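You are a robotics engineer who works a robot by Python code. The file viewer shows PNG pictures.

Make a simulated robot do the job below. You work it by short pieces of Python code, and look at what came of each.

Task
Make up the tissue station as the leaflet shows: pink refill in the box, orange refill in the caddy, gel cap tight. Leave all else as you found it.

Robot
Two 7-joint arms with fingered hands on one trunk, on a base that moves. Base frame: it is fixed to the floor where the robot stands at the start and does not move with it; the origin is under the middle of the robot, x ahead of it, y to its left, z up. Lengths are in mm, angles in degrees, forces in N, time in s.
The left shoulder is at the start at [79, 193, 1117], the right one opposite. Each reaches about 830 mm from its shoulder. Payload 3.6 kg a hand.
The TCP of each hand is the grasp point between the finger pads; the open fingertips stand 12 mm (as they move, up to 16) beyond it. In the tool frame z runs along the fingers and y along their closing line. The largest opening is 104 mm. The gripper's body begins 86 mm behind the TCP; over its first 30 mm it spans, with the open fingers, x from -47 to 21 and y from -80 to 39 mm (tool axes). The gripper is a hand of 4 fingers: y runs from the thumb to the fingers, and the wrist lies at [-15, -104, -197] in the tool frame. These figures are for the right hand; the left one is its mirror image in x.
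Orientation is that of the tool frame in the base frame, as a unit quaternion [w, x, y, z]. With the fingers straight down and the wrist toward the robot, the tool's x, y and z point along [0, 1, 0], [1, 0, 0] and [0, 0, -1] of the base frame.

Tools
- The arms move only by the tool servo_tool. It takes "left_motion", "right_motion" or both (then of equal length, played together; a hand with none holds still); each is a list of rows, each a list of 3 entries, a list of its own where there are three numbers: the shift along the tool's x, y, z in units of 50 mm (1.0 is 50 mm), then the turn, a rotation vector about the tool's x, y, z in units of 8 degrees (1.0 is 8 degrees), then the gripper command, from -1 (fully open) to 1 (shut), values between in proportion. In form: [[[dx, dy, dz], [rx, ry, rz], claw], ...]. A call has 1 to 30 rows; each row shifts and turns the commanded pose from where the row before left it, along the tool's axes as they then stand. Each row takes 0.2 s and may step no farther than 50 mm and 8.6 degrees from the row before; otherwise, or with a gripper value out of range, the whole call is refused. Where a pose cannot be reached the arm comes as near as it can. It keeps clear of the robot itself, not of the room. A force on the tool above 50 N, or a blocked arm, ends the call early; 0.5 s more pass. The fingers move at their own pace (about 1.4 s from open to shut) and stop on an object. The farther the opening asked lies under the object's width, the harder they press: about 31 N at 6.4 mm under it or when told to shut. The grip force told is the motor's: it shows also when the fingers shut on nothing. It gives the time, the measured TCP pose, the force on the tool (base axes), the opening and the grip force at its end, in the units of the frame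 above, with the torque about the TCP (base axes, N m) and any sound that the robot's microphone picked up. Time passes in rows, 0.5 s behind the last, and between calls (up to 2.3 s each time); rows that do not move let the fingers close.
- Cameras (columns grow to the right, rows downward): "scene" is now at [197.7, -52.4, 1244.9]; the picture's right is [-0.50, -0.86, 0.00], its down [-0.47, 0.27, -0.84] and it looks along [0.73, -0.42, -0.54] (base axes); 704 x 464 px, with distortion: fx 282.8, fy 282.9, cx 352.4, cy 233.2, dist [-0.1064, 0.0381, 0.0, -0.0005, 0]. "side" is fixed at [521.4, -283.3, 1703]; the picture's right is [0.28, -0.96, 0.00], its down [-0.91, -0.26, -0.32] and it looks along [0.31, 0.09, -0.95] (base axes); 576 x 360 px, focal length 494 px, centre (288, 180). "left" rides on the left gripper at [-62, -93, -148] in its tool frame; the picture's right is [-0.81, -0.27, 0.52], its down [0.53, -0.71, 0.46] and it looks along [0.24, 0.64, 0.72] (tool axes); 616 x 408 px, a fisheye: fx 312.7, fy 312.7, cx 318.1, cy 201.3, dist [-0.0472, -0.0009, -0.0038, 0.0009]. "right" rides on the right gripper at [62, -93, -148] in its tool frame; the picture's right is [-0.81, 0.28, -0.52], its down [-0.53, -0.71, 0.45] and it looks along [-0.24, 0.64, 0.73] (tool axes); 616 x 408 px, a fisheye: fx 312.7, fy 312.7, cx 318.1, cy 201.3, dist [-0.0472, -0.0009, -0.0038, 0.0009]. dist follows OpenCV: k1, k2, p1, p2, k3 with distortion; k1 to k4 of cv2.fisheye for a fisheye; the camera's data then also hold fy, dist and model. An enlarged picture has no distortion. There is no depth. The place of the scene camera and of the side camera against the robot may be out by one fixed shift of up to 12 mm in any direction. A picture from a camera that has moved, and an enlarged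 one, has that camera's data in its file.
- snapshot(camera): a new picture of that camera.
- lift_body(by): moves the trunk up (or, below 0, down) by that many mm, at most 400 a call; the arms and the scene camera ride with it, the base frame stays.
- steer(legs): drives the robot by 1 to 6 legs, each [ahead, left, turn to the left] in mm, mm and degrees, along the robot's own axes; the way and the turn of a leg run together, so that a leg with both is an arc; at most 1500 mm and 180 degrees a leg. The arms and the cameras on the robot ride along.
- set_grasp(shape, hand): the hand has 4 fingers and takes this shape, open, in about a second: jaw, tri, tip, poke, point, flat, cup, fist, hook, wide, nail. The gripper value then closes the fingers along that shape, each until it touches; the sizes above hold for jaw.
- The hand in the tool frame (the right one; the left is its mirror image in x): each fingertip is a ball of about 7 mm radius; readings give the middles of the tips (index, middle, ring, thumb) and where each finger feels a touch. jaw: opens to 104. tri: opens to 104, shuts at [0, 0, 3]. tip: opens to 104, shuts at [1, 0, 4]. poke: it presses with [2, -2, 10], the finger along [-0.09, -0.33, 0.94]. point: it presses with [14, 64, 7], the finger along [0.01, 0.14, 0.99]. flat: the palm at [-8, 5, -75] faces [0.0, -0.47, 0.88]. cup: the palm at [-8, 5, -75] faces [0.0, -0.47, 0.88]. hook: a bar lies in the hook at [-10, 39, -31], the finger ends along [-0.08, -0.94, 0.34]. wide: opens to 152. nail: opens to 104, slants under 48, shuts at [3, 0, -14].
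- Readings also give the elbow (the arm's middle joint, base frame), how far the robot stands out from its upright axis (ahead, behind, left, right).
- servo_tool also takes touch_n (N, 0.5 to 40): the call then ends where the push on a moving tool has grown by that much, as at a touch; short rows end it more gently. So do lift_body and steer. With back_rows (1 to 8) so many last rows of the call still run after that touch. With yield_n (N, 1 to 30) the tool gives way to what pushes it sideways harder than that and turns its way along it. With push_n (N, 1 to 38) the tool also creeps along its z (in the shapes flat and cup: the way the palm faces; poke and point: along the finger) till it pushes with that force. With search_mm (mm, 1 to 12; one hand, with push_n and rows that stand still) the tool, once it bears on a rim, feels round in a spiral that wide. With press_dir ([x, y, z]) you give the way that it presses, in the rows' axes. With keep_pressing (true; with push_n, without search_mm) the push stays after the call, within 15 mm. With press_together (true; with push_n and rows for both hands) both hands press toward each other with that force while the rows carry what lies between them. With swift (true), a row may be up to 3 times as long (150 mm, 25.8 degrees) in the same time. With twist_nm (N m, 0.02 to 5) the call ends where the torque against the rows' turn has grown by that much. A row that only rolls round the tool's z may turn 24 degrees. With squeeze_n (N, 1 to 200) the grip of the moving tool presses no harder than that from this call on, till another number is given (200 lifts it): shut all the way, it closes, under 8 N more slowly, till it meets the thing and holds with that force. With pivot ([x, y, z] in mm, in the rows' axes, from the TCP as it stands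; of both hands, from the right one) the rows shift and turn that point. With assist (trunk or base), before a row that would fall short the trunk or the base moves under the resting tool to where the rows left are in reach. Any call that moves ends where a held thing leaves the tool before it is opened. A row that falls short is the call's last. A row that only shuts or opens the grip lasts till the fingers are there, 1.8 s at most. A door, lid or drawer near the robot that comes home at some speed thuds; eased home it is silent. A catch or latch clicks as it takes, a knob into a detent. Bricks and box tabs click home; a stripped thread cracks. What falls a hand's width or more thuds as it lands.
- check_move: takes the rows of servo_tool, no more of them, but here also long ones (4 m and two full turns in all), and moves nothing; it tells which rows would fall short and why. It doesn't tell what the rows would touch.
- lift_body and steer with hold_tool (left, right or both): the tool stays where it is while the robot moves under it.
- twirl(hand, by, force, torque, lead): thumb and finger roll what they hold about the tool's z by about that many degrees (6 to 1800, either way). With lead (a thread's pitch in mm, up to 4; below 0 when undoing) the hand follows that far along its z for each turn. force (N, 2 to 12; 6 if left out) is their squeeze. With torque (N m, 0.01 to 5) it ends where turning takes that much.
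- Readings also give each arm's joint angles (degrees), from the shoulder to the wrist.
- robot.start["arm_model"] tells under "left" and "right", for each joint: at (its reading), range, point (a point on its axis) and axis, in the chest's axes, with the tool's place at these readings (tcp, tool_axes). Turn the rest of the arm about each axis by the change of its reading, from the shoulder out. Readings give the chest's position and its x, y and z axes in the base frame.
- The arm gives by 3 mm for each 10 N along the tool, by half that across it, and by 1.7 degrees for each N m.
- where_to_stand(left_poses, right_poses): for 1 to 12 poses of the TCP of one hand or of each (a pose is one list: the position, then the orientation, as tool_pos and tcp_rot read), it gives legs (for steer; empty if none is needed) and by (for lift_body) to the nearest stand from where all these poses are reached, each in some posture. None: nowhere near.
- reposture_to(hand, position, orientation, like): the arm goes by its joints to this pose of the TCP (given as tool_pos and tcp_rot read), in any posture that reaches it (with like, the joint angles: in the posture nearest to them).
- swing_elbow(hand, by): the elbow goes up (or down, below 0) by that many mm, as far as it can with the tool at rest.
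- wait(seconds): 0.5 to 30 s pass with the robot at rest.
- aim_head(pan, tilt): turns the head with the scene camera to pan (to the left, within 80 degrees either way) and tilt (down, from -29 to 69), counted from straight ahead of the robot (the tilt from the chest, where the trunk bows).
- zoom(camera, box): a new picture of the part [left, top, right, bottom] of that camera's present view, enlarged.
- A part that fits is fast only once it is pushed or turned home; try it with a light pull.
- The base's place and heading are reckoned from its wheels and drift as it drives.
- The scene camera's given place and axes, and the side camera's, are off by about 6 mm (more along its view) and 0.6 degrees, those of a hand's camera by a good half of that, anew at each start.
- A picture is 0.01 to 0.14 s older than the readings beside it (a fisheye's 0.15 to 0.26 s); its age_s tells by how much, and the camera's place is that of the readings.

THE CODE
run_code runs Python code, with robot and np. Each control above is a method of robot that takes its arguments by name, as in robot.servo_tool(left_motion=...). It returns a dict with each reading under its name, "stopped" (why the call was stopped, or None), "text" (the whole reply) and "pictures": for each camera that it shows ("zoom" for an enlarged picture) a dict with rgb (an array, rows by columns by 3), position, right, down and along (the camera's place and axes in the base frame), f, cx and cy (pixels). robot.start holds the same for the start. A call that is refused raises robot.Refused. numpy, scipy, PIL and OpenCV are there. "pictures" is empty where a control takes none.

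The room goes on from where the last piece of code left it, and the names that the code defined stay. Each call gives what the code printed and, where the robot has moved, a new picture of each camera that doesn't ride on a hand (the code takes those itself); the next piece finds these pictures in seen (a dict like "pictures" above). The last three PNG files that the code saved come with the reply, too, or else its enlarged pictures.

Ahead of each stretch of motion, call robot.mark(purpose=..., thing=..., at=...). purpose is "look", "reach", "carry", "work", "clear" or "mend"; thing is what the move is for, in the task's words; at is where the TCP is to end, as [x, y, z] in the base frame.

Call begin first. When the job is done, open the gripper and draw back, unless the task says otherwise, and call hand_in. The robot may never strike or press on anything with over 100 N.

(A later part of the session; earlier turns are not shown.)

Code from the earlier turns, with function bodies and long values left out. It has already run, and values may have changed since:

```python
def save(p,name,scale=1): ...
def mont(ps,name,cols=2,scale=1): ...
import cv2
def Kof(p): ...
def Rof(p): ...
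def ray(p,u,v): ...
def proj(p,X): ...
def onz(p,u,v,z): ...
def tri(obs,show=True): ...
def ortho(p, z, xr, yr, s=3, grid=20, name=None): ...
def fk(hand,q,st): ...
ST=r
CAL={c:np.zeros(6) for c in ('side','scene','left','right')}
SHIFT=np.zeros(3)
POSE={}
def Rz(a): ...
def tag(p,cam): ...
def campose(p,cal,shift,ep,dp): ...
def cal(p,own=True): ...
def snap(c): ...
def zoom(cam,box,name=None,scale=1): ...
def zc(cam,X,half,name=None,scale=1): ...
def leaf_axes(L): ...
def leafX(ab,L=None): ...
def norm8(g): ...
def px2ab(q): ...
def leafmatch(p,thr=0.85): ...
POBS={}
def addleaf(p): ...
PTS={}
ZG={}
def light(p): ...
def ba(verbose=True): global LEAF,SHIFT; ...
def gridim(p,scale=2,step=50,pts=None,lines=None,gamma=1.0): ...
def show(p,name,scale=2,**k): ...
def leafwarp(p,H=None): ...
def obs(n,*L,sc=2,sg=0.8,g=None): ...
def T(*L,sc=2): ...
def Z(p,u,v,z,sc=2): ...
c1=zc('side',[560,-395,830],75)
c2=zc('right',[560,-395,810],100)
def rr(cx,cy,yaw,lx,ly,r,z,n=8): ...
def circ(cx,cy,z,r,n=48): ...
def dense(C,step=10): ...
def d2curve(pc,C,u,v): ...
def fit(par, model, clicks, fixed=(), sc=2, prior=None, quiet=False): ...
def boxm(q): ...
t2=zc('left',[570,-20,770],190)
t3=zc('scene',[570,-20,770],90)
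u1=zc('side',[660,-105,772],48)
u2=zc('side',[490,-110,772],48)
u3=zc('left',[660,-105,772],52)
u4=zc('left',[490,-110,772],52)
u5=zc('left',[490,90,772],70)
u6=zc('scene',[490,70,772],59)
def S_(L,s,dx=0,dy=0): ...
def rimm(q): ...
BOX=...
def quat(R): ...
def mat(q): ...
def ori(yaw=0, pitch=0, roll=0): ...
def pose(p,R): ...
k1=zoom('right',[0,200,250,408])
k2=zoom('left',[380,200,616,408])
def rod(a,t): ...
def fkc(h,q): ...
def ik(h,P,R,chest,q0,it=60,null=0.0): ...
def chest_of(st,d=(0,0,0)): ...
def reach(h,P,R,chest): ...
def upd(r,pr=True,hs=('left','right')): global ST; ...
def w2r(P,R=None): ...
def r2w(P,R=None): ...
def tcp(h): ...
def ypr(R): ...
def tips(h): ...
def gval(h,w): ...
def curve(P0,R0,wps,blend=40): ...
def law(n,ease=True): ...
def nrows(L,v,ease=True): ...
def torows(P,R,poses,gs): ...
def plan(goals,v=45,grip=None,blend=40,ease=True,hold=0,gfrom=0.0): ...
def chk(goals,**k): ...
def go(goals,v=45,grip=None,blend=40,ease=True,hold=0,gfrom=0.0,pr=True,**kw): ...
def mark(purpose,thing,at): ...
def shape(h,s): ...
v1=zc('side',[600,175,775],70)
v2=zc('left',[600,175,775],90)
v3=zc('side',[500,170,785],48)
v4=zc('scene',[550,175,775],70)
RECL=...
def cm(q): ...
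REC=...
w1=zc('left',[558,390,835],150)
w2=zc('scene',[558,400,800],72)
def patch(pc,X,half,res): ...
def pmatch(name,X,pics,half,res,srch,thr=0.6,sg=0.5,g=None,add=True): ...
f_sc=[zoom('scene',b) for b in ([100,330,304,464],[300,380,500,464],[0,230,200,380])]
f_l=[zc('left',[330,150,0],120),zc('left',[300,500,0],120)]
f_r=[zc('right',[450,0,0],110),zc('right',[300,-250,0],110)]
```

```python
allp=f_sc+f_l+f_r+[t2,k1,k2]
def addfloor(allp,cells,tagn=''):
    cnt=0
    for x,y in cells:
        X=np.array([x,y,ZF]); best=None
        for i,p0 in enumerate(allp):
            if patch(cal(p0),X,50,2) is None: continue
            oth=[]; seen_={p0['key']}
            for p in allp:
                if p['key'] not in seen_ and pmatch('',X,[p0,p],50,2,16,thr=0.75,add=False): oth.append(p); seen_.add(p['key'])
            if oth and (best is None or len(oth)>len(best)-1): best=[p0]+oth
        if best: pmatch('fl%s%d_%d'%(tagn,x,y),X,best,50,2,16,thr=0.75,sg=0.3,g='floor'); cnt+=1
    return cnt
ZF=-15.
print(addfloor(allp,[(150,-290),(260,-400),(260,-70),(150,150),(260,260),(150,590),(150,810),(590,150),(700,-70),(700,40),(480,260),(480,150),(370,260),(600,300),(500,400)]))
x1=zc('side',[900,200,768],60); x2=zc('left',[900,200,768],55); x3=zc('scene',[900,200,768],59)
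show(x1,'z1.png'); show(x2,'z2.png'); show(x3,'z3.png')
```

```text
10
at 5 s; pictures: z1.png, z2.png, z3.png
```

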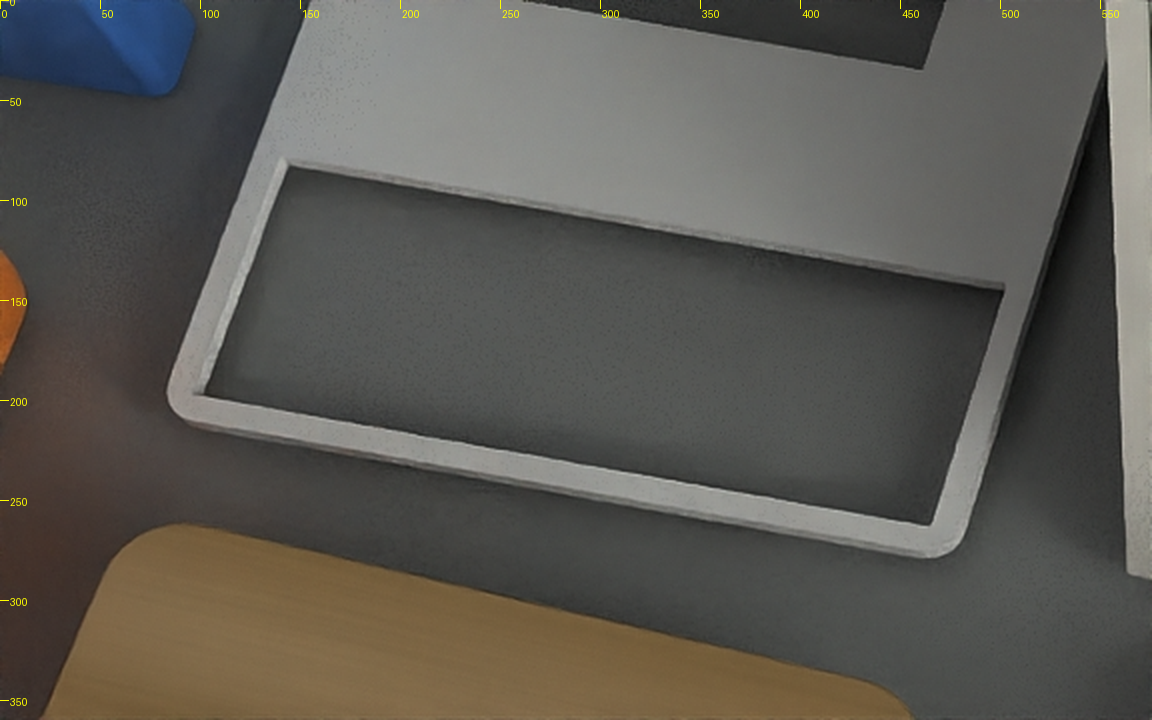

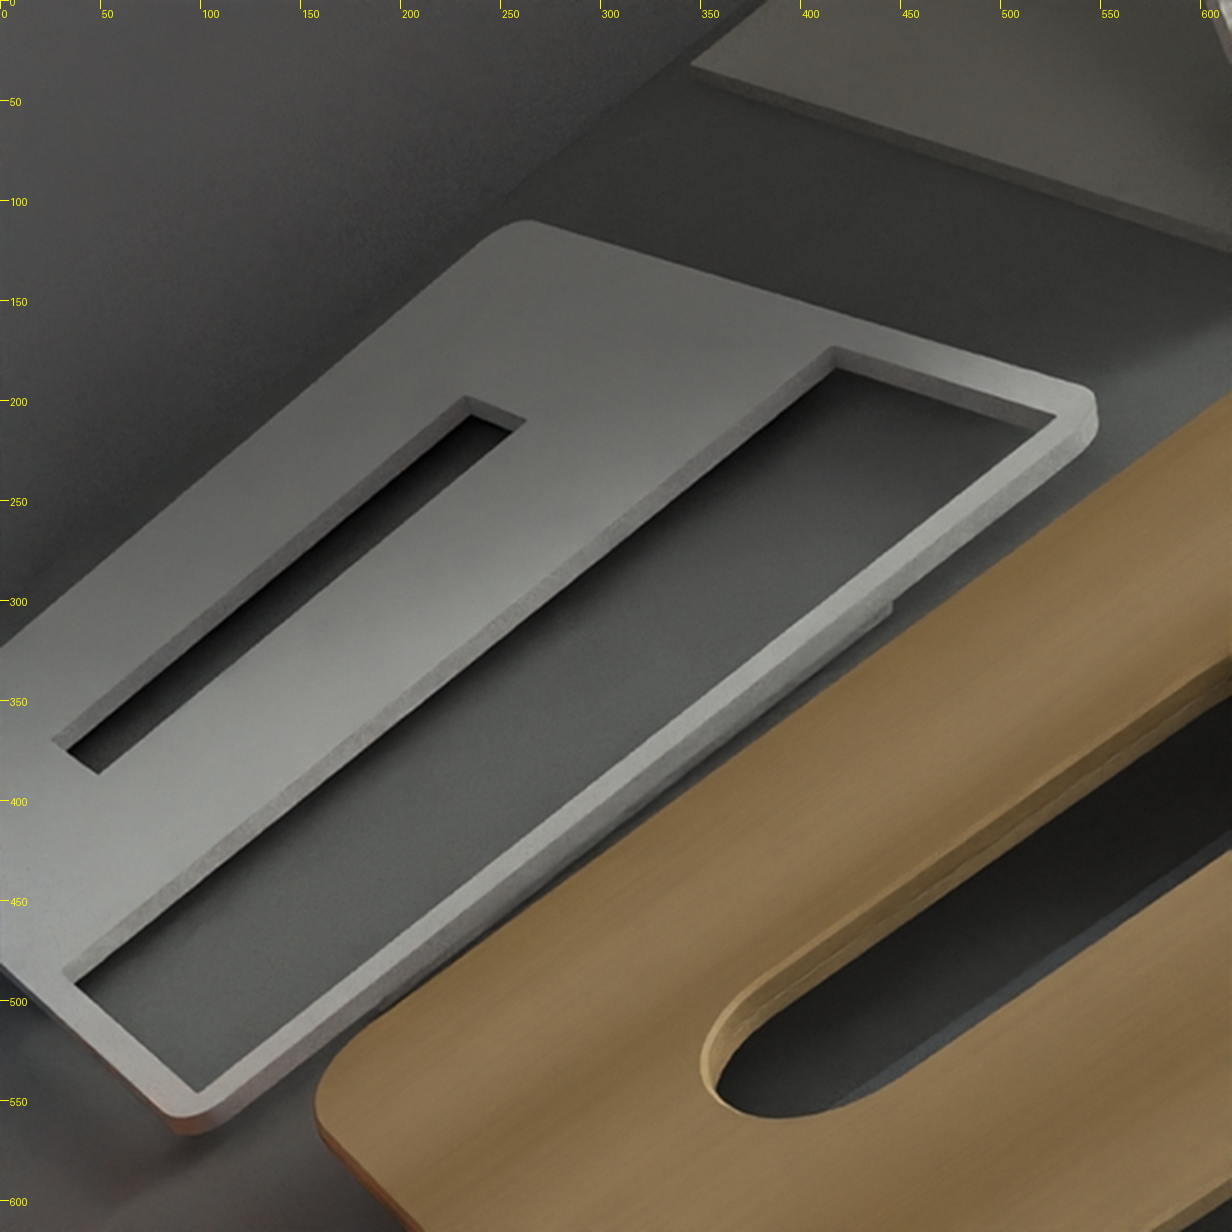

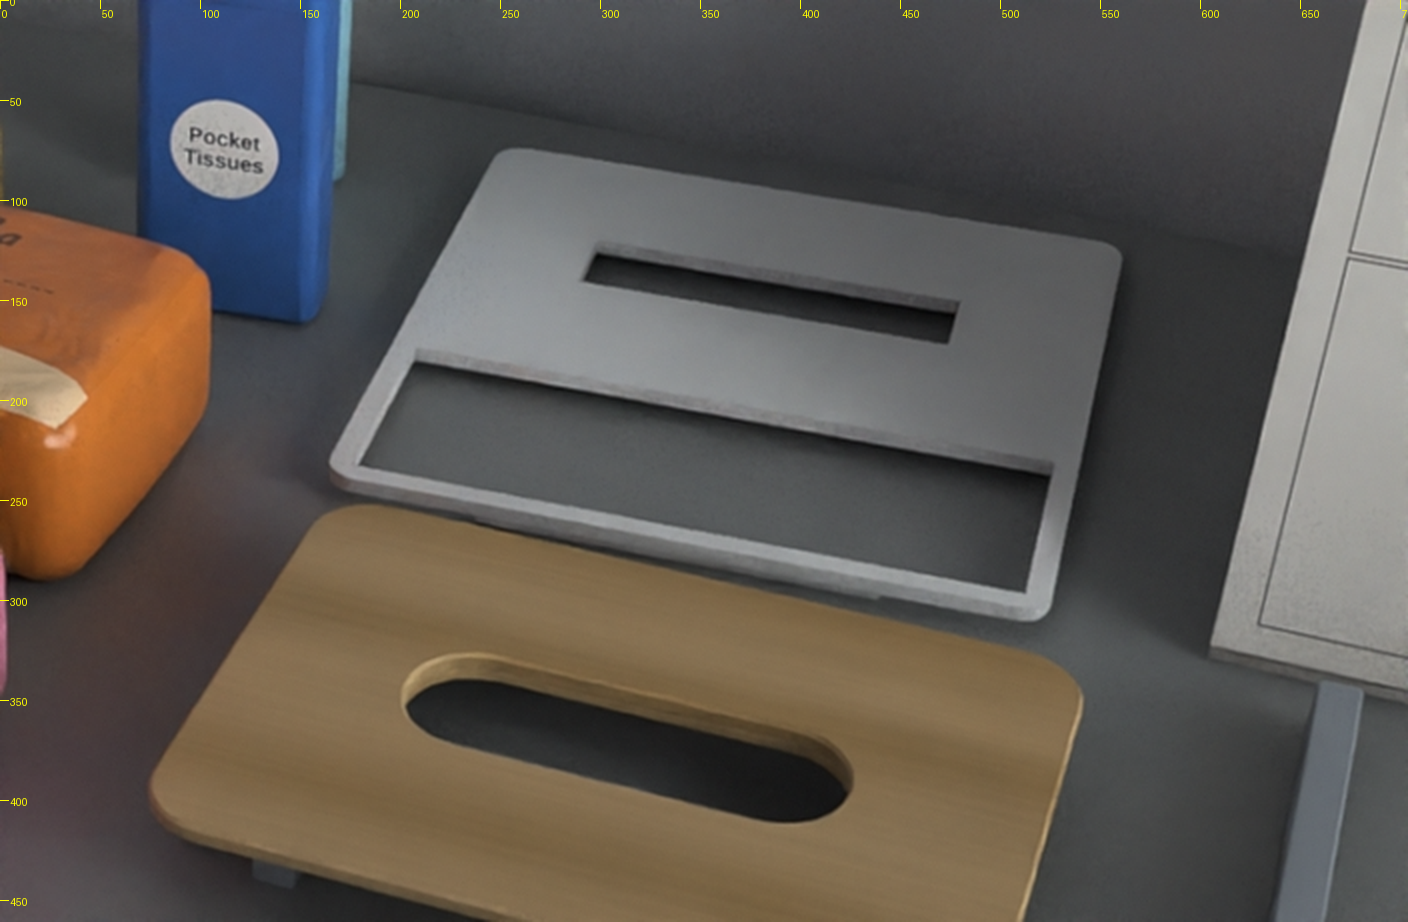

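```python
obs('cwBL',(x1,282,158),(x2,62,971),(x3,415,348),g='cov'); obs('cwBR',(x1,1004,283),(x2,834,346),(x3,1053,463),g='cov')
obs('cwFL',(x1,193,393),(x2,197,1093),(x3,357,464),g='cov'); obs('cwFR',(x1,931,526),(x2,1057,415),(x3,1025,591),g='cov')
obs('csFR',(x1,923,70),(x2,527,420),(x3,948,344),g='cov'); obs('csFL',(x2,99,775),(x3,581,281),g='cov'); obs('csBL',(x2,51,740),(x3,598,241),g='cov'); obs('csBR',(x2,466,396),(x3,961,301),g='cov')
obs('pinkD1',(w1,312,226),(w2,944,62)); obs('pinkD2',(w1,530,66),(w2,1254,128))
obs('Hbot',(u3,224*1.6,232*1.6),(u1,708,79),(t3,1037,1103-922),sg=1.5)
obs('cadrib',(c1,199,561),(c2,377,440),sg=1.5)
ba()
```

```text
left 0 62 rms px 0.11 [0.03, 0.03, -0.03, 0.32, 0.27, 0.86]
right 0 31 rms px 0.10 [-0.0, 0.0, 0.0, -0.0, 0.02, -0.03]
scene 0 39 rms px 0.28 [0.05, -0.0, 0.0, -0.01, 0.14, 0.11]
scene 0 38 rms px 0.13 [-0.05, 0.0, -0.0, 0.02, -0.14, -0.09]
left 0 34 rms px 0.11 [0.03, 0.03, -0.03, 0.32, 0.27, 0.86]
right 0 15 rms px 0.12 [-0.0, 0.0, 0.0, -0.0, 0.02, -0.03]
scene 0 26 rms px 0.16 [0.05, -0.0, 0.0, -0.01, 0.14, 0.11]
left 0 42 rms px 0.06 [-0.04, -0.04, 0.04, -0.35, -0.3, -0.76]
scene 0 63 rms px 0.08 [0.05, -0.0, 0.0, -0.01, 0.14, 0.11]
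ldL [ 836.8 -162.   834.9] [0.6 0.5]
ldR [ 843.  -334.3  835. ] [0.5 0.7 0.4]
s1L [ 766.3 -179.3  835.2] [0.8 0.6 0.3]
s1R [ 768.8 -241.5  835.2] [0.6 0.6 0.2]
s2L [ 772.1 -260.1  835.2] [0.4 0.2 0.2]
s2R [ 774.3 -322.2  835.2] [0.2 0.3 0.1]
rib1 [ 835.6 -215.7  828.8] [1.1 1.4 0.6]
rib2 [ 835.7 -222.   828.8] [0.8 0.9 0.8]
rib3 [ 837.7 -274.5  828.6] [1.2 1.2 0.8]
rib4 [ 838.1 -280.7  828.5] [1.2 1.  0.8]
ldLb [ 835.3 -161.9  762.1] [0.6 0.7]
ldRb [ 842.8 -334.6  762.1] [0.5 0.5]
s2Rsc [ 774.3 -322.1  835.2] [0.2 0.6 0.3]
fl150_-290 [ 150.4 -289.1  -17.1] [0.2 0.2]
fl260_-400 [ 260.4 -399.4  -17.1] [0.2 0.1]
fl260_-70 [259.4 -71.1 -17.1] [0.1 0.  0.2]
fl150_150 [148.8 149.3 -17.1] [0.2 0.2 0.1]
fl260_260 [259.  259.7 -17.1] [0.1 0.1 0.1]
fl150_590 [148.7 590.3 -17.1] [0.  0.1]
fl150_810 [148.6 810.8 -17.1] [0.  0.1]
fl590_150 [591.  150.1 -17.1] [0.  0.2]
fl700_-70 [701.4 -70.3 -17.1] [0.  0.1]
fl700_40 [701.4  40.  -17.1] [0. 0.]
cwBL [930.3 285.1 763.5] [0.6 0.2 0.8]
cwBR [945.5 118.8 763.5] [0.9 0.6 0.6]
cwFL [871.  279.9 763.5] [0.3 0.8 1.4]
cwFR [886.  113.3 763.6] [0.8 0.5 0.8]
csFR [991.5 156.2 763.5] [0.7 0.4 0.3]
csFL [982.4 256.4 763.5] [0.3 0.4]
csBL [1005.9  258.7  763.5] [0.3 0.3]
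csBR [1015.   158.3  763.5] [0.3 0.4]
pinkD1 [702.7 434.7 811.3] [0.1 0.1]
pinkD2 [712.2 342.1 810.2] [0.5 0.4]
Hbot [ 714.5 -108.3  755. ] [0.5 0.2 0.9]
cadrib [ 549.7 -314.4  826.4] [0.7 0.7]
side [-0.32, -0.53, 0.14, 4.64, -2.69, 1.47] +- [0.09, 0.06, 0.08, 1.64, 1.93, 2.22]
scene [0.13, -0.24, -0.19, 2.46, 0.17, 17.37] +- [0.08, 0.09, 0.06, 1.1, 3.35, 2.52]
left [-0.3, -0.24, 0.28, -0.78, -0.73, 2.23] +- [0.08, 0.08, 0.07, 1.52, 1.48, 2.24]
right [-0.05, 0.13, 0.03, -0.12, 0.68, -3.62] +- [0.09, 0.08, 0.08, 1.48, 1.47, 2.23]
shift [-1.6 -2.4 -6.8] leaf [899.4  72.  779.    1.6  30.    0. ] EP {0: [0.0, 0.0, 0.0]} cost 101.45695470048659
at 5 s; pictures: none, as the robot has not moved
```

```python
ZT=755.; ZF=-17.
boxcl=[(w1,'top',[(400,325),(550,214),(680,147),(800,273),(950,466),(1015,553),(177,820),(195,940),(245,1002)]),
 (w1,'inn',[(600,828),(800,738),(950,664),(1011,600)]),(w1,'bot',[(600,913),(800,827),(1000,742),(1044,680)]),
 (w2,'top',[(570,80),(700,108),(950,173),(1110,219),(186,375),(280,284)]),(w2,'inn',[(400,456),(650,542),(820,588),(1000,437),(1100,311)]),
 (w2,'bot',[(310,678),(500,751),(700,831),(880,884),(1000,793),(1100,652),(1170,553)])]
BOX=fit(BOX,boxm,boxcl,fixed=())
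reclcl=[(v1,'top',[(100,225),(50,345),(150,115),(600,67),(800,116),(200,604),(400,655),(600,705)]),
 (v3,'top',S_([(200,796),(500,871),(800,946),(1030,1000)],2,0,720)),
 (v2,'top',[(200,646),(400,525),(560,428),(640,403),(800,449),(1000,515),(1150,563),(46,770),(150,906),(280,1046),(900,861),(1150,729)]),
 (v4,'top',[(1000,105),(1180,150),(400,424),(700,530),(950,617),(1070,648)])]
RECL=fit(RECL,rimm,reclcl)
show(w1,'z1.png',1.5,lines=list(boxm(BOX).values())+[rimm(RECL)['top']]); show(v1,'z2.png',2,lines=[rimm(RECL)['top'],rimm(REC)['top']])
```

```text
x=558.95(0.2) y=403.09(0.2) a=2.02(0.1) lx=132.53(0.5) ly=181.76(0.4) r=16.12(0.5) zt=841.42(0.3) zb=753.97(0.4) t=2.99(0.2)
  res px [-7.5 -1.1  0.  -0.7 -0.4 -0.7  0.4 -1.3 -0.6 -0.   0.4 -2.3  0.4  0.2  0.3  0.8  0.8  0.4  0.8  1.8  0.3  0.9  0.2  0.7  2.1 -1.4  1.  -1.2 -1.4 -0.7  2.
 -1.7  1.3  0.6  0. ]
x=601.30(0.1) y=180.17(0.1) a=2.01(0.1) lx=140.13(0.2) ly=189.42(0.4) r=17.85(0.8) zt=775.41(0.2)
  res px [ 1.  -0.3  0.3  0.2  0.6 -0.5 -1.  -2.1  1.6  0.1 -1.4  0.9  1.9  0.1 -0.9  1.1 -0.1 -0.5 -0.1 -2.5  0.2 -0.2  6.2  0.6 -2.6  0.1 -1.4 -0.2  0.1 -0.3]
at 5 s; pictures: z1.png, z2.png
```

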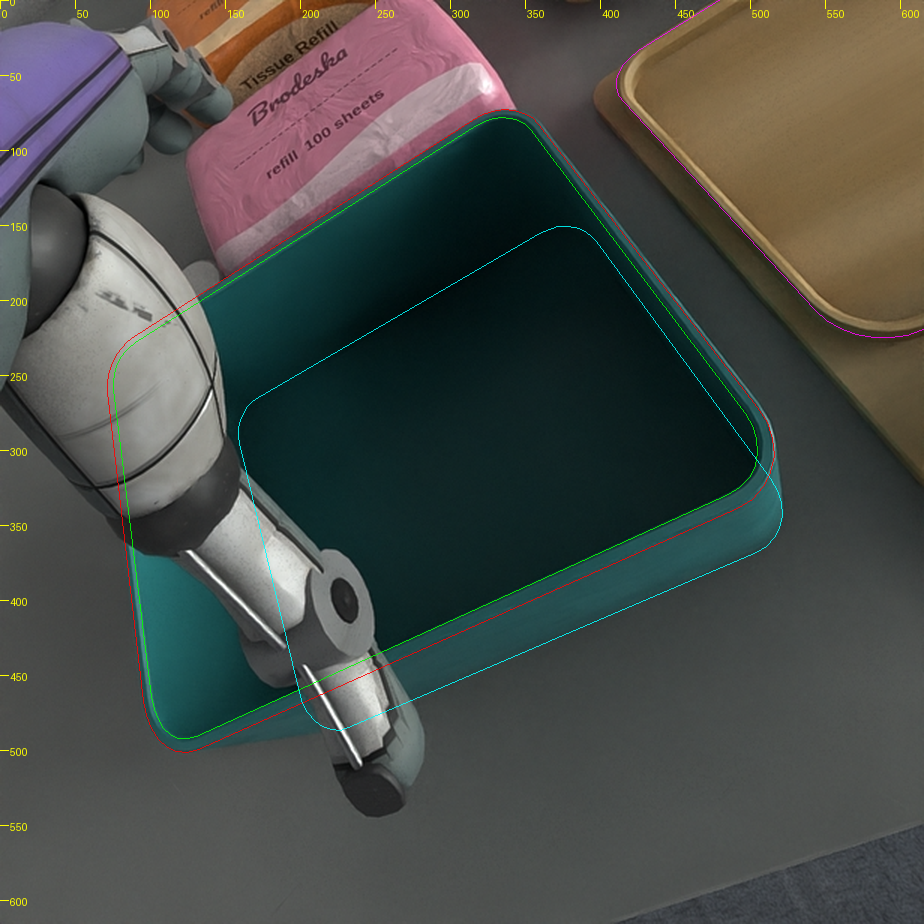

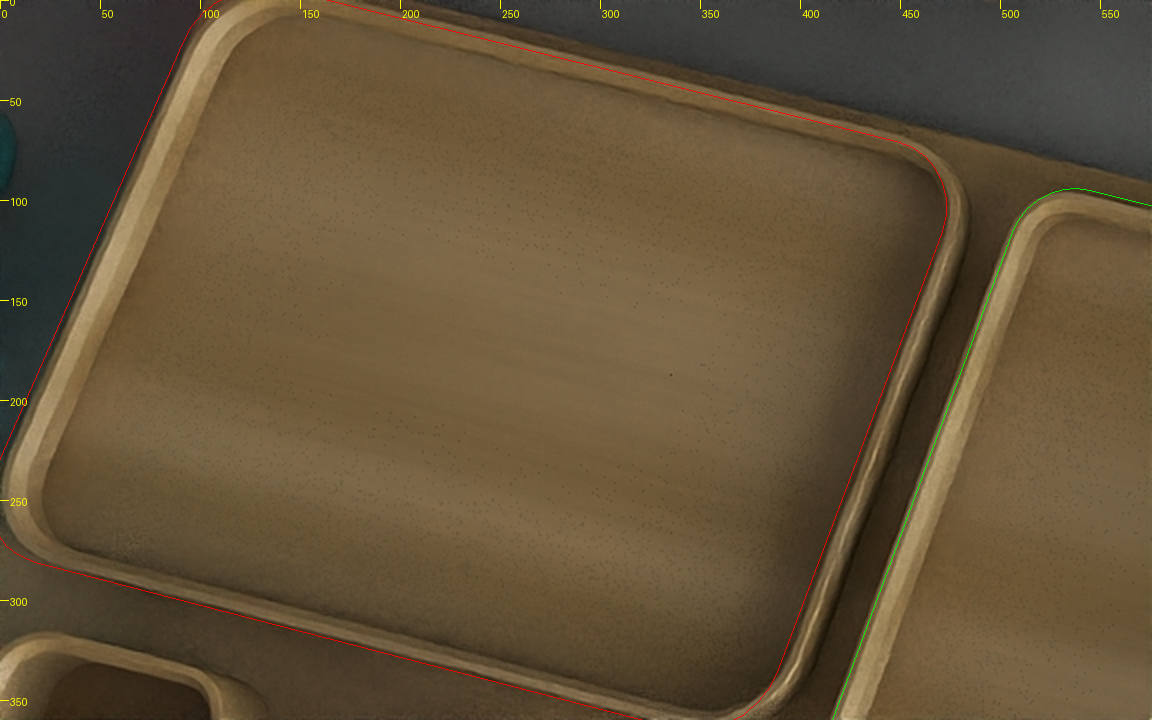

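```python
from scipy.ndimage import gaussian_filter1d
from scipy.signal import find_peaks
def prof(p,A,B,n,rng=7,step=0.1,ch=None):
    pc=cal(p); A=np.array(A,float); B=np.array(B,float); o=np.arange(-rng,rng+1e-6,step); t=np.linspace(0,1,60)
    X=A+(B-A)*t[:,None,None]+np.array(n)*o[None,:,None]; uv=(proj(pc,X)-0.5).astype(np.float32); H,W=p['rgb'].shape[:2]
    ok=(uv[...,0].min(1)>1)&(uv[...,0].max(1)<W-2)&(uv[...,1].min(1)>1)&(uv[...,1].max(1)<H-2)&(((X[:,0]-pc['position'])@pc['along'])>10)
    if ok.sum()<6: return None
    im=cv2.remap(p['rgb'].astype(np.float32),uv[ok][...,0],uv[ok][...,1],cv2.INTER_CUBIC)
    mmpp=step/np.linalg.norm(uv[ok][0,1]-uv[ok][0,0])
    return o,np.median(im,0),mmpp
def peaks(p,A,B,n,rng=7,k=4,thr=0.2):
    r_=prof(p,A,B,n,rng)
    if r_ is None: return None
    o,v,mmpp=r_; g=gaussian_filter1d(v,max(1,0.6*mmpp/0.1),axis=0,order=1,mode='nearest')*10; m=np.linalg.norm(g,axis=1)/1.73
    i,_=find_peaks(m,height=thr*m.max()); i=sorted(sorted(i,key=lambda j:-m[j])[:k])
    return [(round(float(o[j]),1),int(np.sign(g[j].sum())*m[j])) for j in i]
def segs(q,z,f=(-.7,.7)):
    Q=Rz(q['a']); c=np.array([q['x'],q['y'],z]); hx,hy=q['lx']/2,q['ly']/2; W=lambda x,y:c+Q@[x,y,0]
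    return dict(back=(W(hx,f[0]*hy),W(hx,f[1]*hy),Q@[1,0,0]),front=(W(-hx,f[0]*hy),W(-hx,f[1]*hy),Q@[-1,0,0]),left=(W(f[0]*hx,hy),W(f[1]*hx,hy),Q@[0,1,0]),right=(W(f[0]*hx,-hy),W(f[1]*hx,-hy),Q@[0,-1,0]))
def sides(ps,q,z,rng=7,which=('back','front','left','right'),f=(-.7,.7),k=4):
    for s,(A,B,n) in segs(q,z,f).items():
        if s not in which: continue
        for p in ps:
            pk=peaks(p,A,B,n,rng,k)
            if pk is not None:
                d=(A+B)/2-cal(p)['position']; print('%-5s %-5s slope %5.2f'%(s,p['cam'],(d@n)/-d[2]),pk)
RECL.update(x=602,y=179,a=1.9,lx=142,ly=192,zt=772.5)
sides([v1,v2,v4],RECL,772.5,k=5)
```

```text
back  side  slope  0.18 [(-5.5, -15), (-4.2, 25), (0.3, -50), (3.7, -17)]
back  left  slope  0.77 [(-4.7, 24), (1.6, -31)]
back  scene slope  1.03 [(-5.0, 15), (2.0, -27)]
front side  slope -0.02 [(-5.0, 30), (-3.1, 26), (-1.1, -53)]
front left  slope -0.22 [(-5.1, 18), (-3.8, 49), (-1.7, -73), (0.5, 23)]
front scene slope -0.71 [(-4.3, 19), (-2.1, -42), (3.3, 24), (4.7, 13)]
left  side  slope  0.60 [(-5.9, 26), (-1.8, -63), (-0.0, -45)]
left  left  slope -0.23 [(-4.5, 67), (-3.3, -45), (-1.3, -73)]
left  scene slope  0.48 [(-5.4, 18), (-1.7, -39), (0.1, -41)]
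right side  slope -0.39 [(-2.3, 51), (-0.6, 34), (0.3, -48), (2.0, -26), (4.1, 13)]
right left  slope  0.97 [(-4.7, 24), (0.2, 80), (2.0, -98)]
right scene slope -0.06 [(-1.8, 57), (-0.3, 21), (0.6, -102)]
at 5 s; pictures: none, as the robot has not moved
```

```python
RECL.update(x=602.6,y=178.2,a=1.9,lx=140.8,ly=191.8,zt=774.3,r=20)
print('box'); sides([w1,w2],BOX,841.4,f=(-.7,.1))
print('yaw checks')
for f in ((-.75,-.3),(.3,.75)): sides([v1,v2,v4],RECL,774.3,which=('front',),f=f,rng=3,k=2)
for f in ((-.75,-.45),(-.3,0)): sides([w1,w2],BOX,841.4,which=('back','front'),f=f,rng=5,k=2)
y1=zc('side',[580,-25,773],105); y2=zc('scene',[580,-25,773],95); y3=zc('right',[580,-25,773],80)
REC.update(x=580.3,y=-25.5,lx=196,ly=189,a=1.9,zt=774.3)
print('caddy recess'); sides([y1,y2,y3,t2],REC,774.3,rng=5,k=3)
```

```text
box
back  left  slope  0.83 [(-4.0, 11), (-0.1, 19), (4.8, 7), (6.4, 11)]
back  scene slope  1.11 [(-4.1, 11), (0.2, 48)]
front left  slope -0.14 [(-3.1, 41), (-2.5, 33)]
front scene slope -0.76 [(-3.2, 33), (-0.9, -8)]
left  left  slope  0.83 [(-3.3, 29), (-1.5, -49), (0.4, 11)]
left  scene slope  1.14 [(-2.7, 12), (-0.2, -30), (1.3, 10)]
right left  slope  0.12 [(-1.6, 58), (0.1, 58), (0.7, -100)]
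right scene slope -0.67 [(-3.2, 63), (-1.1, 36)]
yaw checks
front side  slope -0.02 [(-2.0, 45), (-0.1, -55)]
front left  slope -0.23 [(-2.3, 73), (-0.2, -67)]
front scene slope -0.72 [(-2.1, 29), (0.1, -31)]
front side  slope -0.02 [(-1.7, 22), (0.2, -53)]
front left  slope -0.23 [(-2.0, 38), (0.0, -72)]
front scene slope -0.72 [(-1.7, 13), (0.6, -52)]
back  left  slope  0.83 [(-4.0, 13), (-0.1, 34)]
back  scene slope  1.11 [(-3.9, 14), (0.2, 49)]
front left  slope -0.14 [(-3.2, 41), (-2.5, 46)]
front scene slope -0.76 [(-3.3, 36), (-0.6, -9)]
back  left  slope  0.83 [(-4.0, 13), (-0.2, 18)]
back  scene slope  1.11 [(-4.1, 9), (0.2, 45)]
front left  slope -0.14 [(-3.1, 40), (-2.5, 32)]
front scene slope -0.76 [(-3.2, 32), (-1.0, -9)]
caddy recess
back  side  slope  0.17 [(-2.7, 12), (-0.8, -41)]
back  scene slope  1.03 [(-0.6, -17)]
back  right slope  1.34 [(-1.4, -6)]
back  left  slope  0.70 [(-3.6, 4), (-0.6, -11)]
front side  slope  0.04 [(-3.7, 25), (-1.5, 30), (0.4, -37)]
front scene slope -0.59 [(-1.7, 38), (0.7, -19)]
front right slope -0.75 [(-1.1, 11), (1.5, -8)]
front left  slope  0.03 [(-3.7, 31), (-1.7, 33), (0.4, -43)]
left  side  slope  0.38 [(-4.3, 20), (-0.8, -43), (0.9, -27)]
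left  scene slope  0.03 [(-3.1, 57), (-1.0, -38), (1.0, -61)]
left  right slope  1.35 [(-0.6, -35), (2.3, 7), (4.4, 7)]
left  left  slope  0.49 [(-4.2, 12), (-0.7, -38)]
right side  slope -0.18 [(-2.7, 17), (0.3, -14)]
right scene slope  0.39 [(-2.2, 34), (-0.3, -24), (3.7, -21)]
right right slope -0.79 [(-0.7, 11), (1.5, -3), (4.0, -2)]
right left  slope  0.21 [(-2.4, 24), (-0.4, -17), (4.1, 6)]
at 5 s; pictures: 119_zoom.png, 121_zoom.png, 123_zoom.png
```

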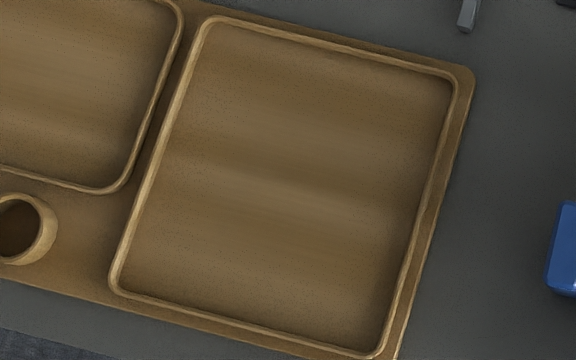

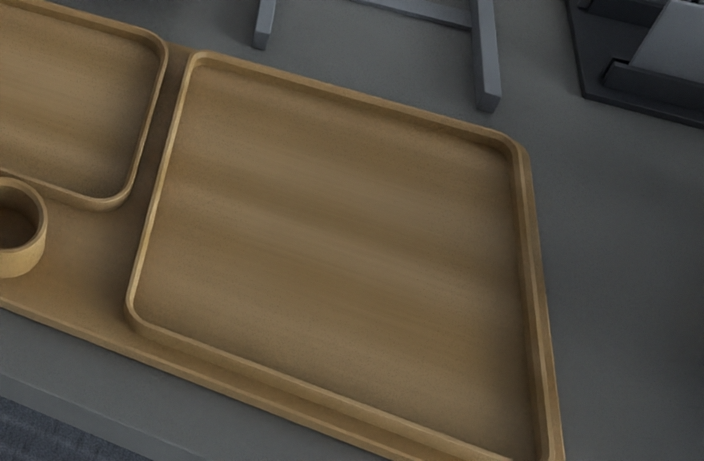

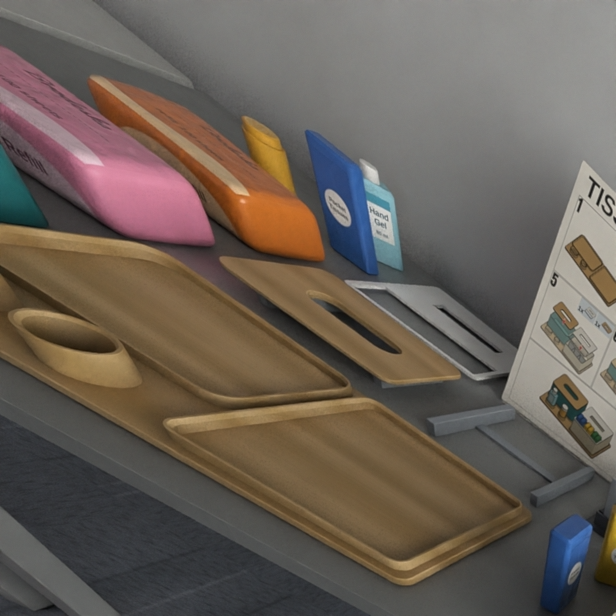

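```python
REC.update(x=579.7,y=-25.8,lx=195.8,ly=187.9)
P,R=tcp('left'); print('thumb hub in tool',R.T@(T((w2,440,239),(w1,458,800))-P)); print('thumb nail',R.T@(T((w2,322,338),(w1,497,1055))-P))
h1=zc('scene',P+[0,0,40],59); h2=zc('right',P+[0,0,40],52)
show(h1,'z1.png',1.6,pts=tips('left')); show(h2,'z2.png',1.6,pts=tips('left'))
```

```text
[492.7 390.4 912.7] res [1.9 1.9]
thumb hub in tool [ -4.6 -65.3 -27.2]
[468.2 398.9 903.4] res [2.1 2.1]
thumb nail [  4.8 -89.4 -17.9]
at 5 s; pictures: z1.png, z2.png
```

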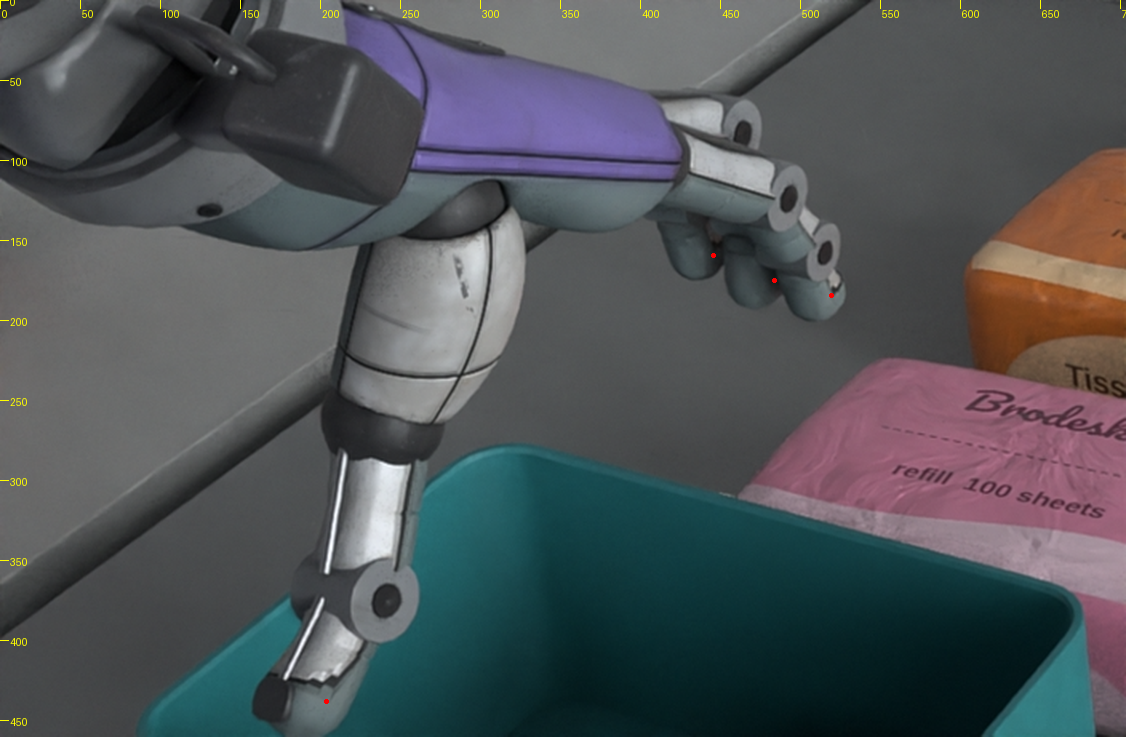

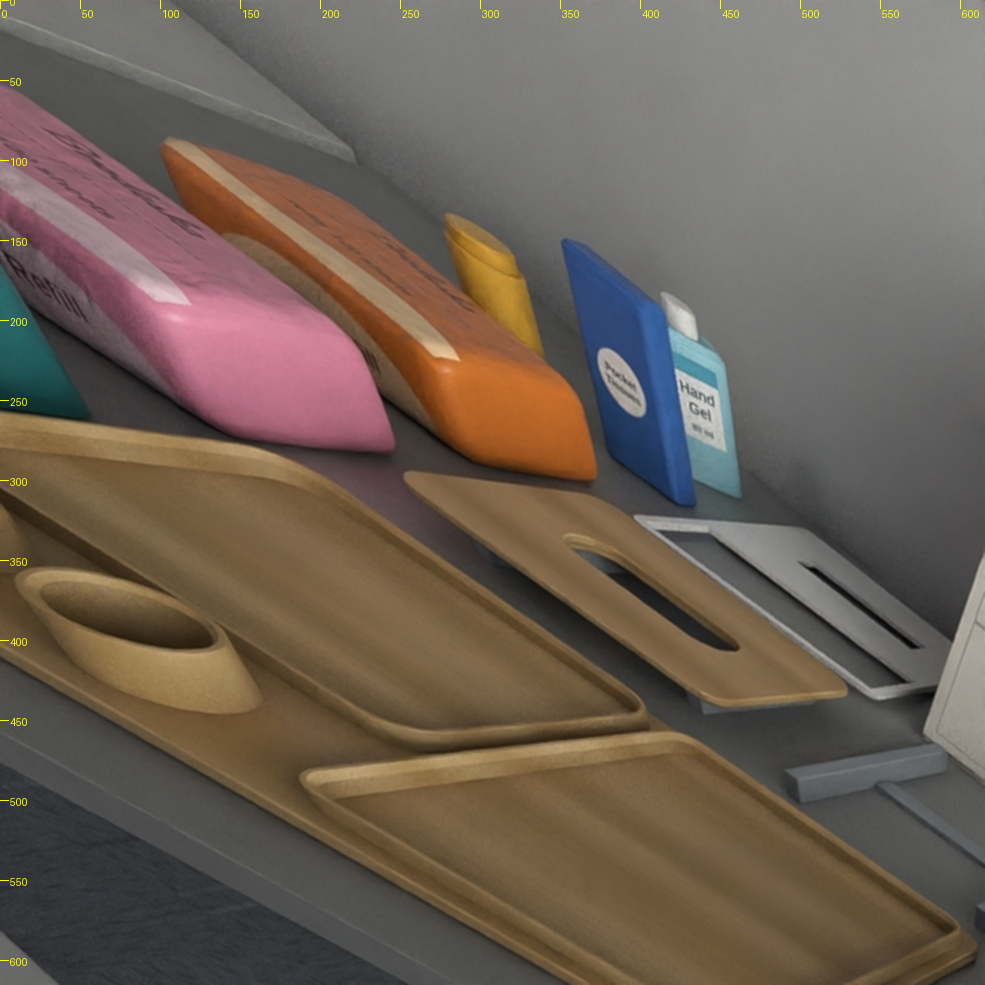

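```python
mark('reach','tissue box',[623.8,401,862])
shape('left','jaw')
go({'left':[([623.8,401,862],ori(2.0))]},grip={'left':gval('left',22)},v=22,hold=2)
print(ST['left_fingertips'])
P,R=tcp('left'); h1=zc('scene',P+[0,0,20],59); h2=zc('left',P+[0,0,10],80)
show(h1,'z1.png',2,pts=tips('left')); show(h2,'z2.png',2,pts=tips('left'),lines=list(boxm(BOX).values())[:2])
```

```text
jaw 96.5 [[-6.1, 58.7, 2.9], [10.3, 61.4, 3.8], [27.7, 61.7, -1.2], [-1.1, -60.9, 1.4]] None
  > left joints allow a turn about the tool's z of: [60.0, -120.0]
left P [623.6 401.5 862.6] ypr [2.11, -0.08, 0.08] F [0.7, 0.3, 0.8] M [0.0, -0.04, 0.03] w 23.1 g 0.1 q [72, 45, -14, 81, 45, -76, 6] el [247, 410, 964]
    left_mean force [-0.03, -0.18, -0.04]
[[-5.6, 18.7, 3.7], [10.9, 17.7, 4.3], [26.8, 19.5, -0.1], [-0.9, -17.1, 1.6]]
at 9 s; pictures: scene, side, z1.png, z2.png
```

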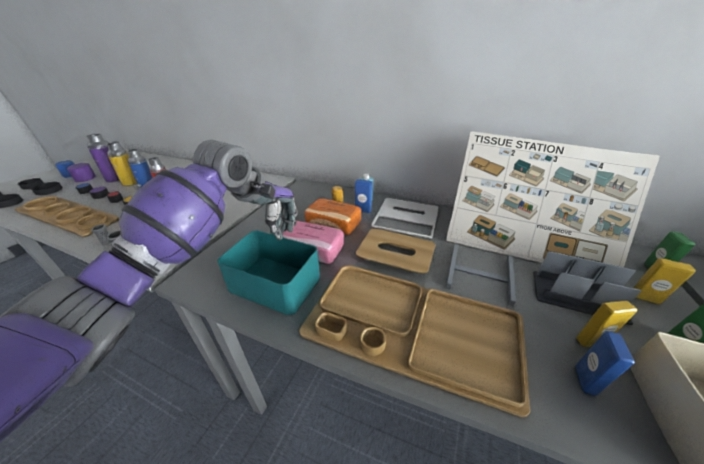

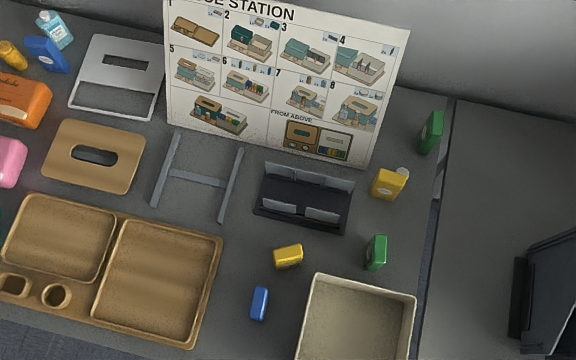

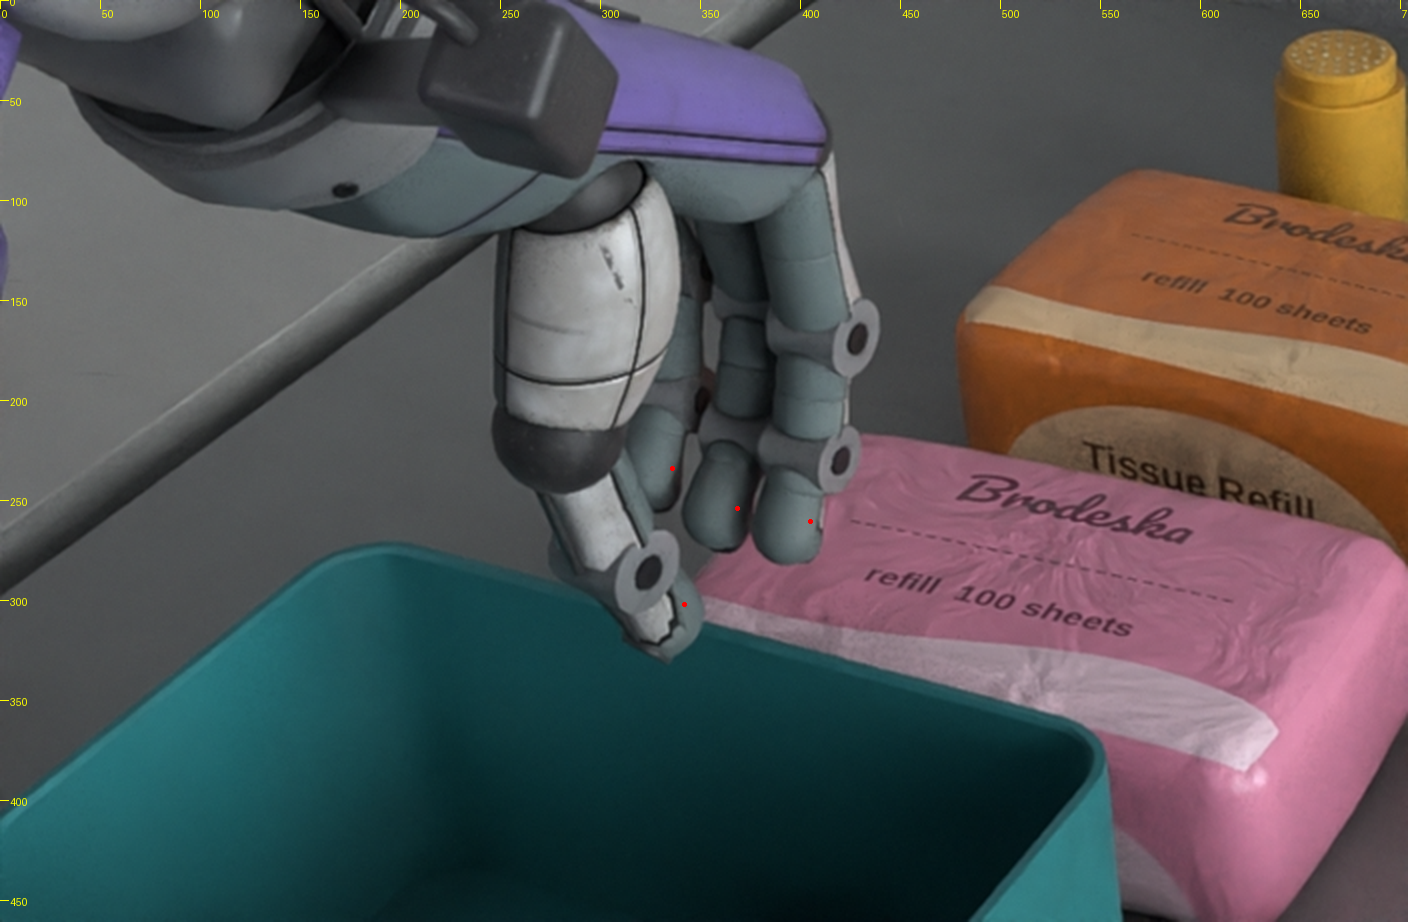

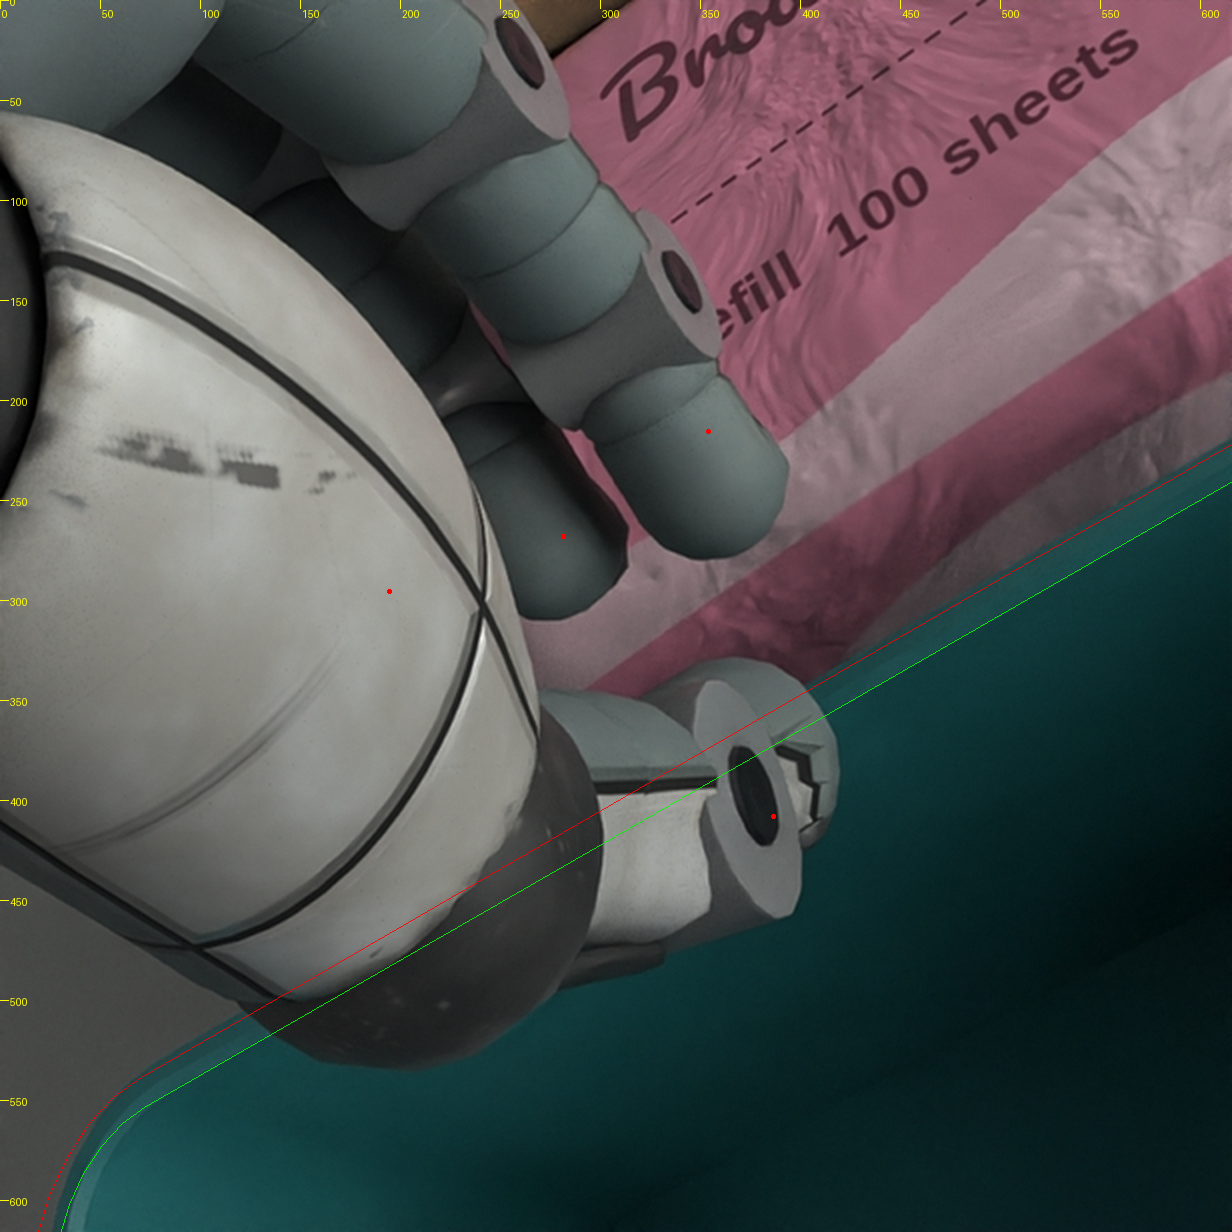

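```python
def ontool(p,u,v,h,axis,val,sc=2):
    pc=cal(p); P,R=tcp(h); o=R.T@(pc['position']-P); d=R.T@ray(pc,u/sc,v/sc); return o+d*(val-o[axis])/d[axis]
for n,a,b,x in (('thumbIP',(649,571),(754,795),-9),('indexDIP',(840,460),(683,282),-14),('indexPIP',(857,340),(520,45),-14),('thumbMCP',(560,440),(430,850),-1),('indextip',(786,528),(705,478),-6)):
    print(n,R.T@(T((h1,*a),(h2,*b))-P),ontool(h1,*a,'left',0,x),ontool(h2,*b,'left',0,x))
```

```text
[599.7 397.  874.9] res [2.9 2.9]
thumbIP [ -3.6 -24.1 -12.3] [ -9.  -34.9 -19.9] [ -9.  -26.1 -19.9]
[644.9 388.6 874.5] res [0.5 0.5]
indexDIP [-13.6  20.8 -12. ] [-14.   19.6 -12.4] [-14.   20.8 -12.5]
[651.5 385.5 899.5] res [0.9 0.9]
indexPIP [-17.   27.3 -37. ] [-14.   30.3 -33.7] [-14.   36.8 -29.6]
[590.6 403.9 906.5] res [2.7 2.7]
thumbMCP [  3.7 -32.9 -43.9] [ -1.  -42.2 -50.5] [ -1.  -33.7 -47.5]
[636.5 397.4 861.1] res [0.4 0.4]
indextip [-4.5 12.7  1.5] [-6.  10.2 -0.3] [-6.  10.8 -1.7]
at 9 s; pictures: none, as the robot has not moved
```

```python
Rg=ori(2.0,15)
mark('reach','tissue box',[493.5,397.5,826.3])
go({'left':[([560,399,872],ori(2,8)),([493.5,397.5,870],Rg),([493.5,397.5,826.3],Rg)]},v=30,blend=20)
go({'left':[(None,None)]},grip={'left':1.0},hold=1)
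print(ST['left_fingertips'])
P,R=tcp('left'); h1=zc('scene',[540,400,815],75); h2=zc('left',P+[20,0,0],130)
show(h1,'z1.png',2,lines=list(boxm(BOX).values())); show(h2,'z2.png',1.6,lines=list(boxm(BOX).values())[:2])
```

```text
> left joints allow a turn about the tool's z of: [200.0, -250.0]
left P [492.1 397.4 825.6] ypr [2.06, 15.28, -0.11] F [-0.2, -0.4, 0.1] M [0.02, 0.02, 0.02] w 22.3 g 0.2 q [18, 49, 18, 118, 42, -56, 14] el [60, 432, 921]
  > left joints allow a turn about the tool's z of: [200.0, -250.0]
left P [492.2 397.1 825.2] ypr [2.15, 15.19, -0.21] F [-1.5, 0.1, 0.1] M [0.0, 0.01, -0.02] w 0.0 g 31.2 q [18, 49, 18, 118, 42, -56, 14] el [61, 433, 921]
    left_mean force [-0.01, -0.28, 0.07]
    left_touch [[-7.3, 2.4, 2.6], [7.9, 0.0, 2.0], [26.5, -2.2, -2.1], [-1.4, -2.5, 3.6]]
[[-6.5, 6.5, 3.8], [9.3, 3.8, 3.2], [26.8, 2.7, 0.4], [-1.4, -6.0, 2.2]]
at 13 s; pictures: scene, side, z1.png, z2.png
```

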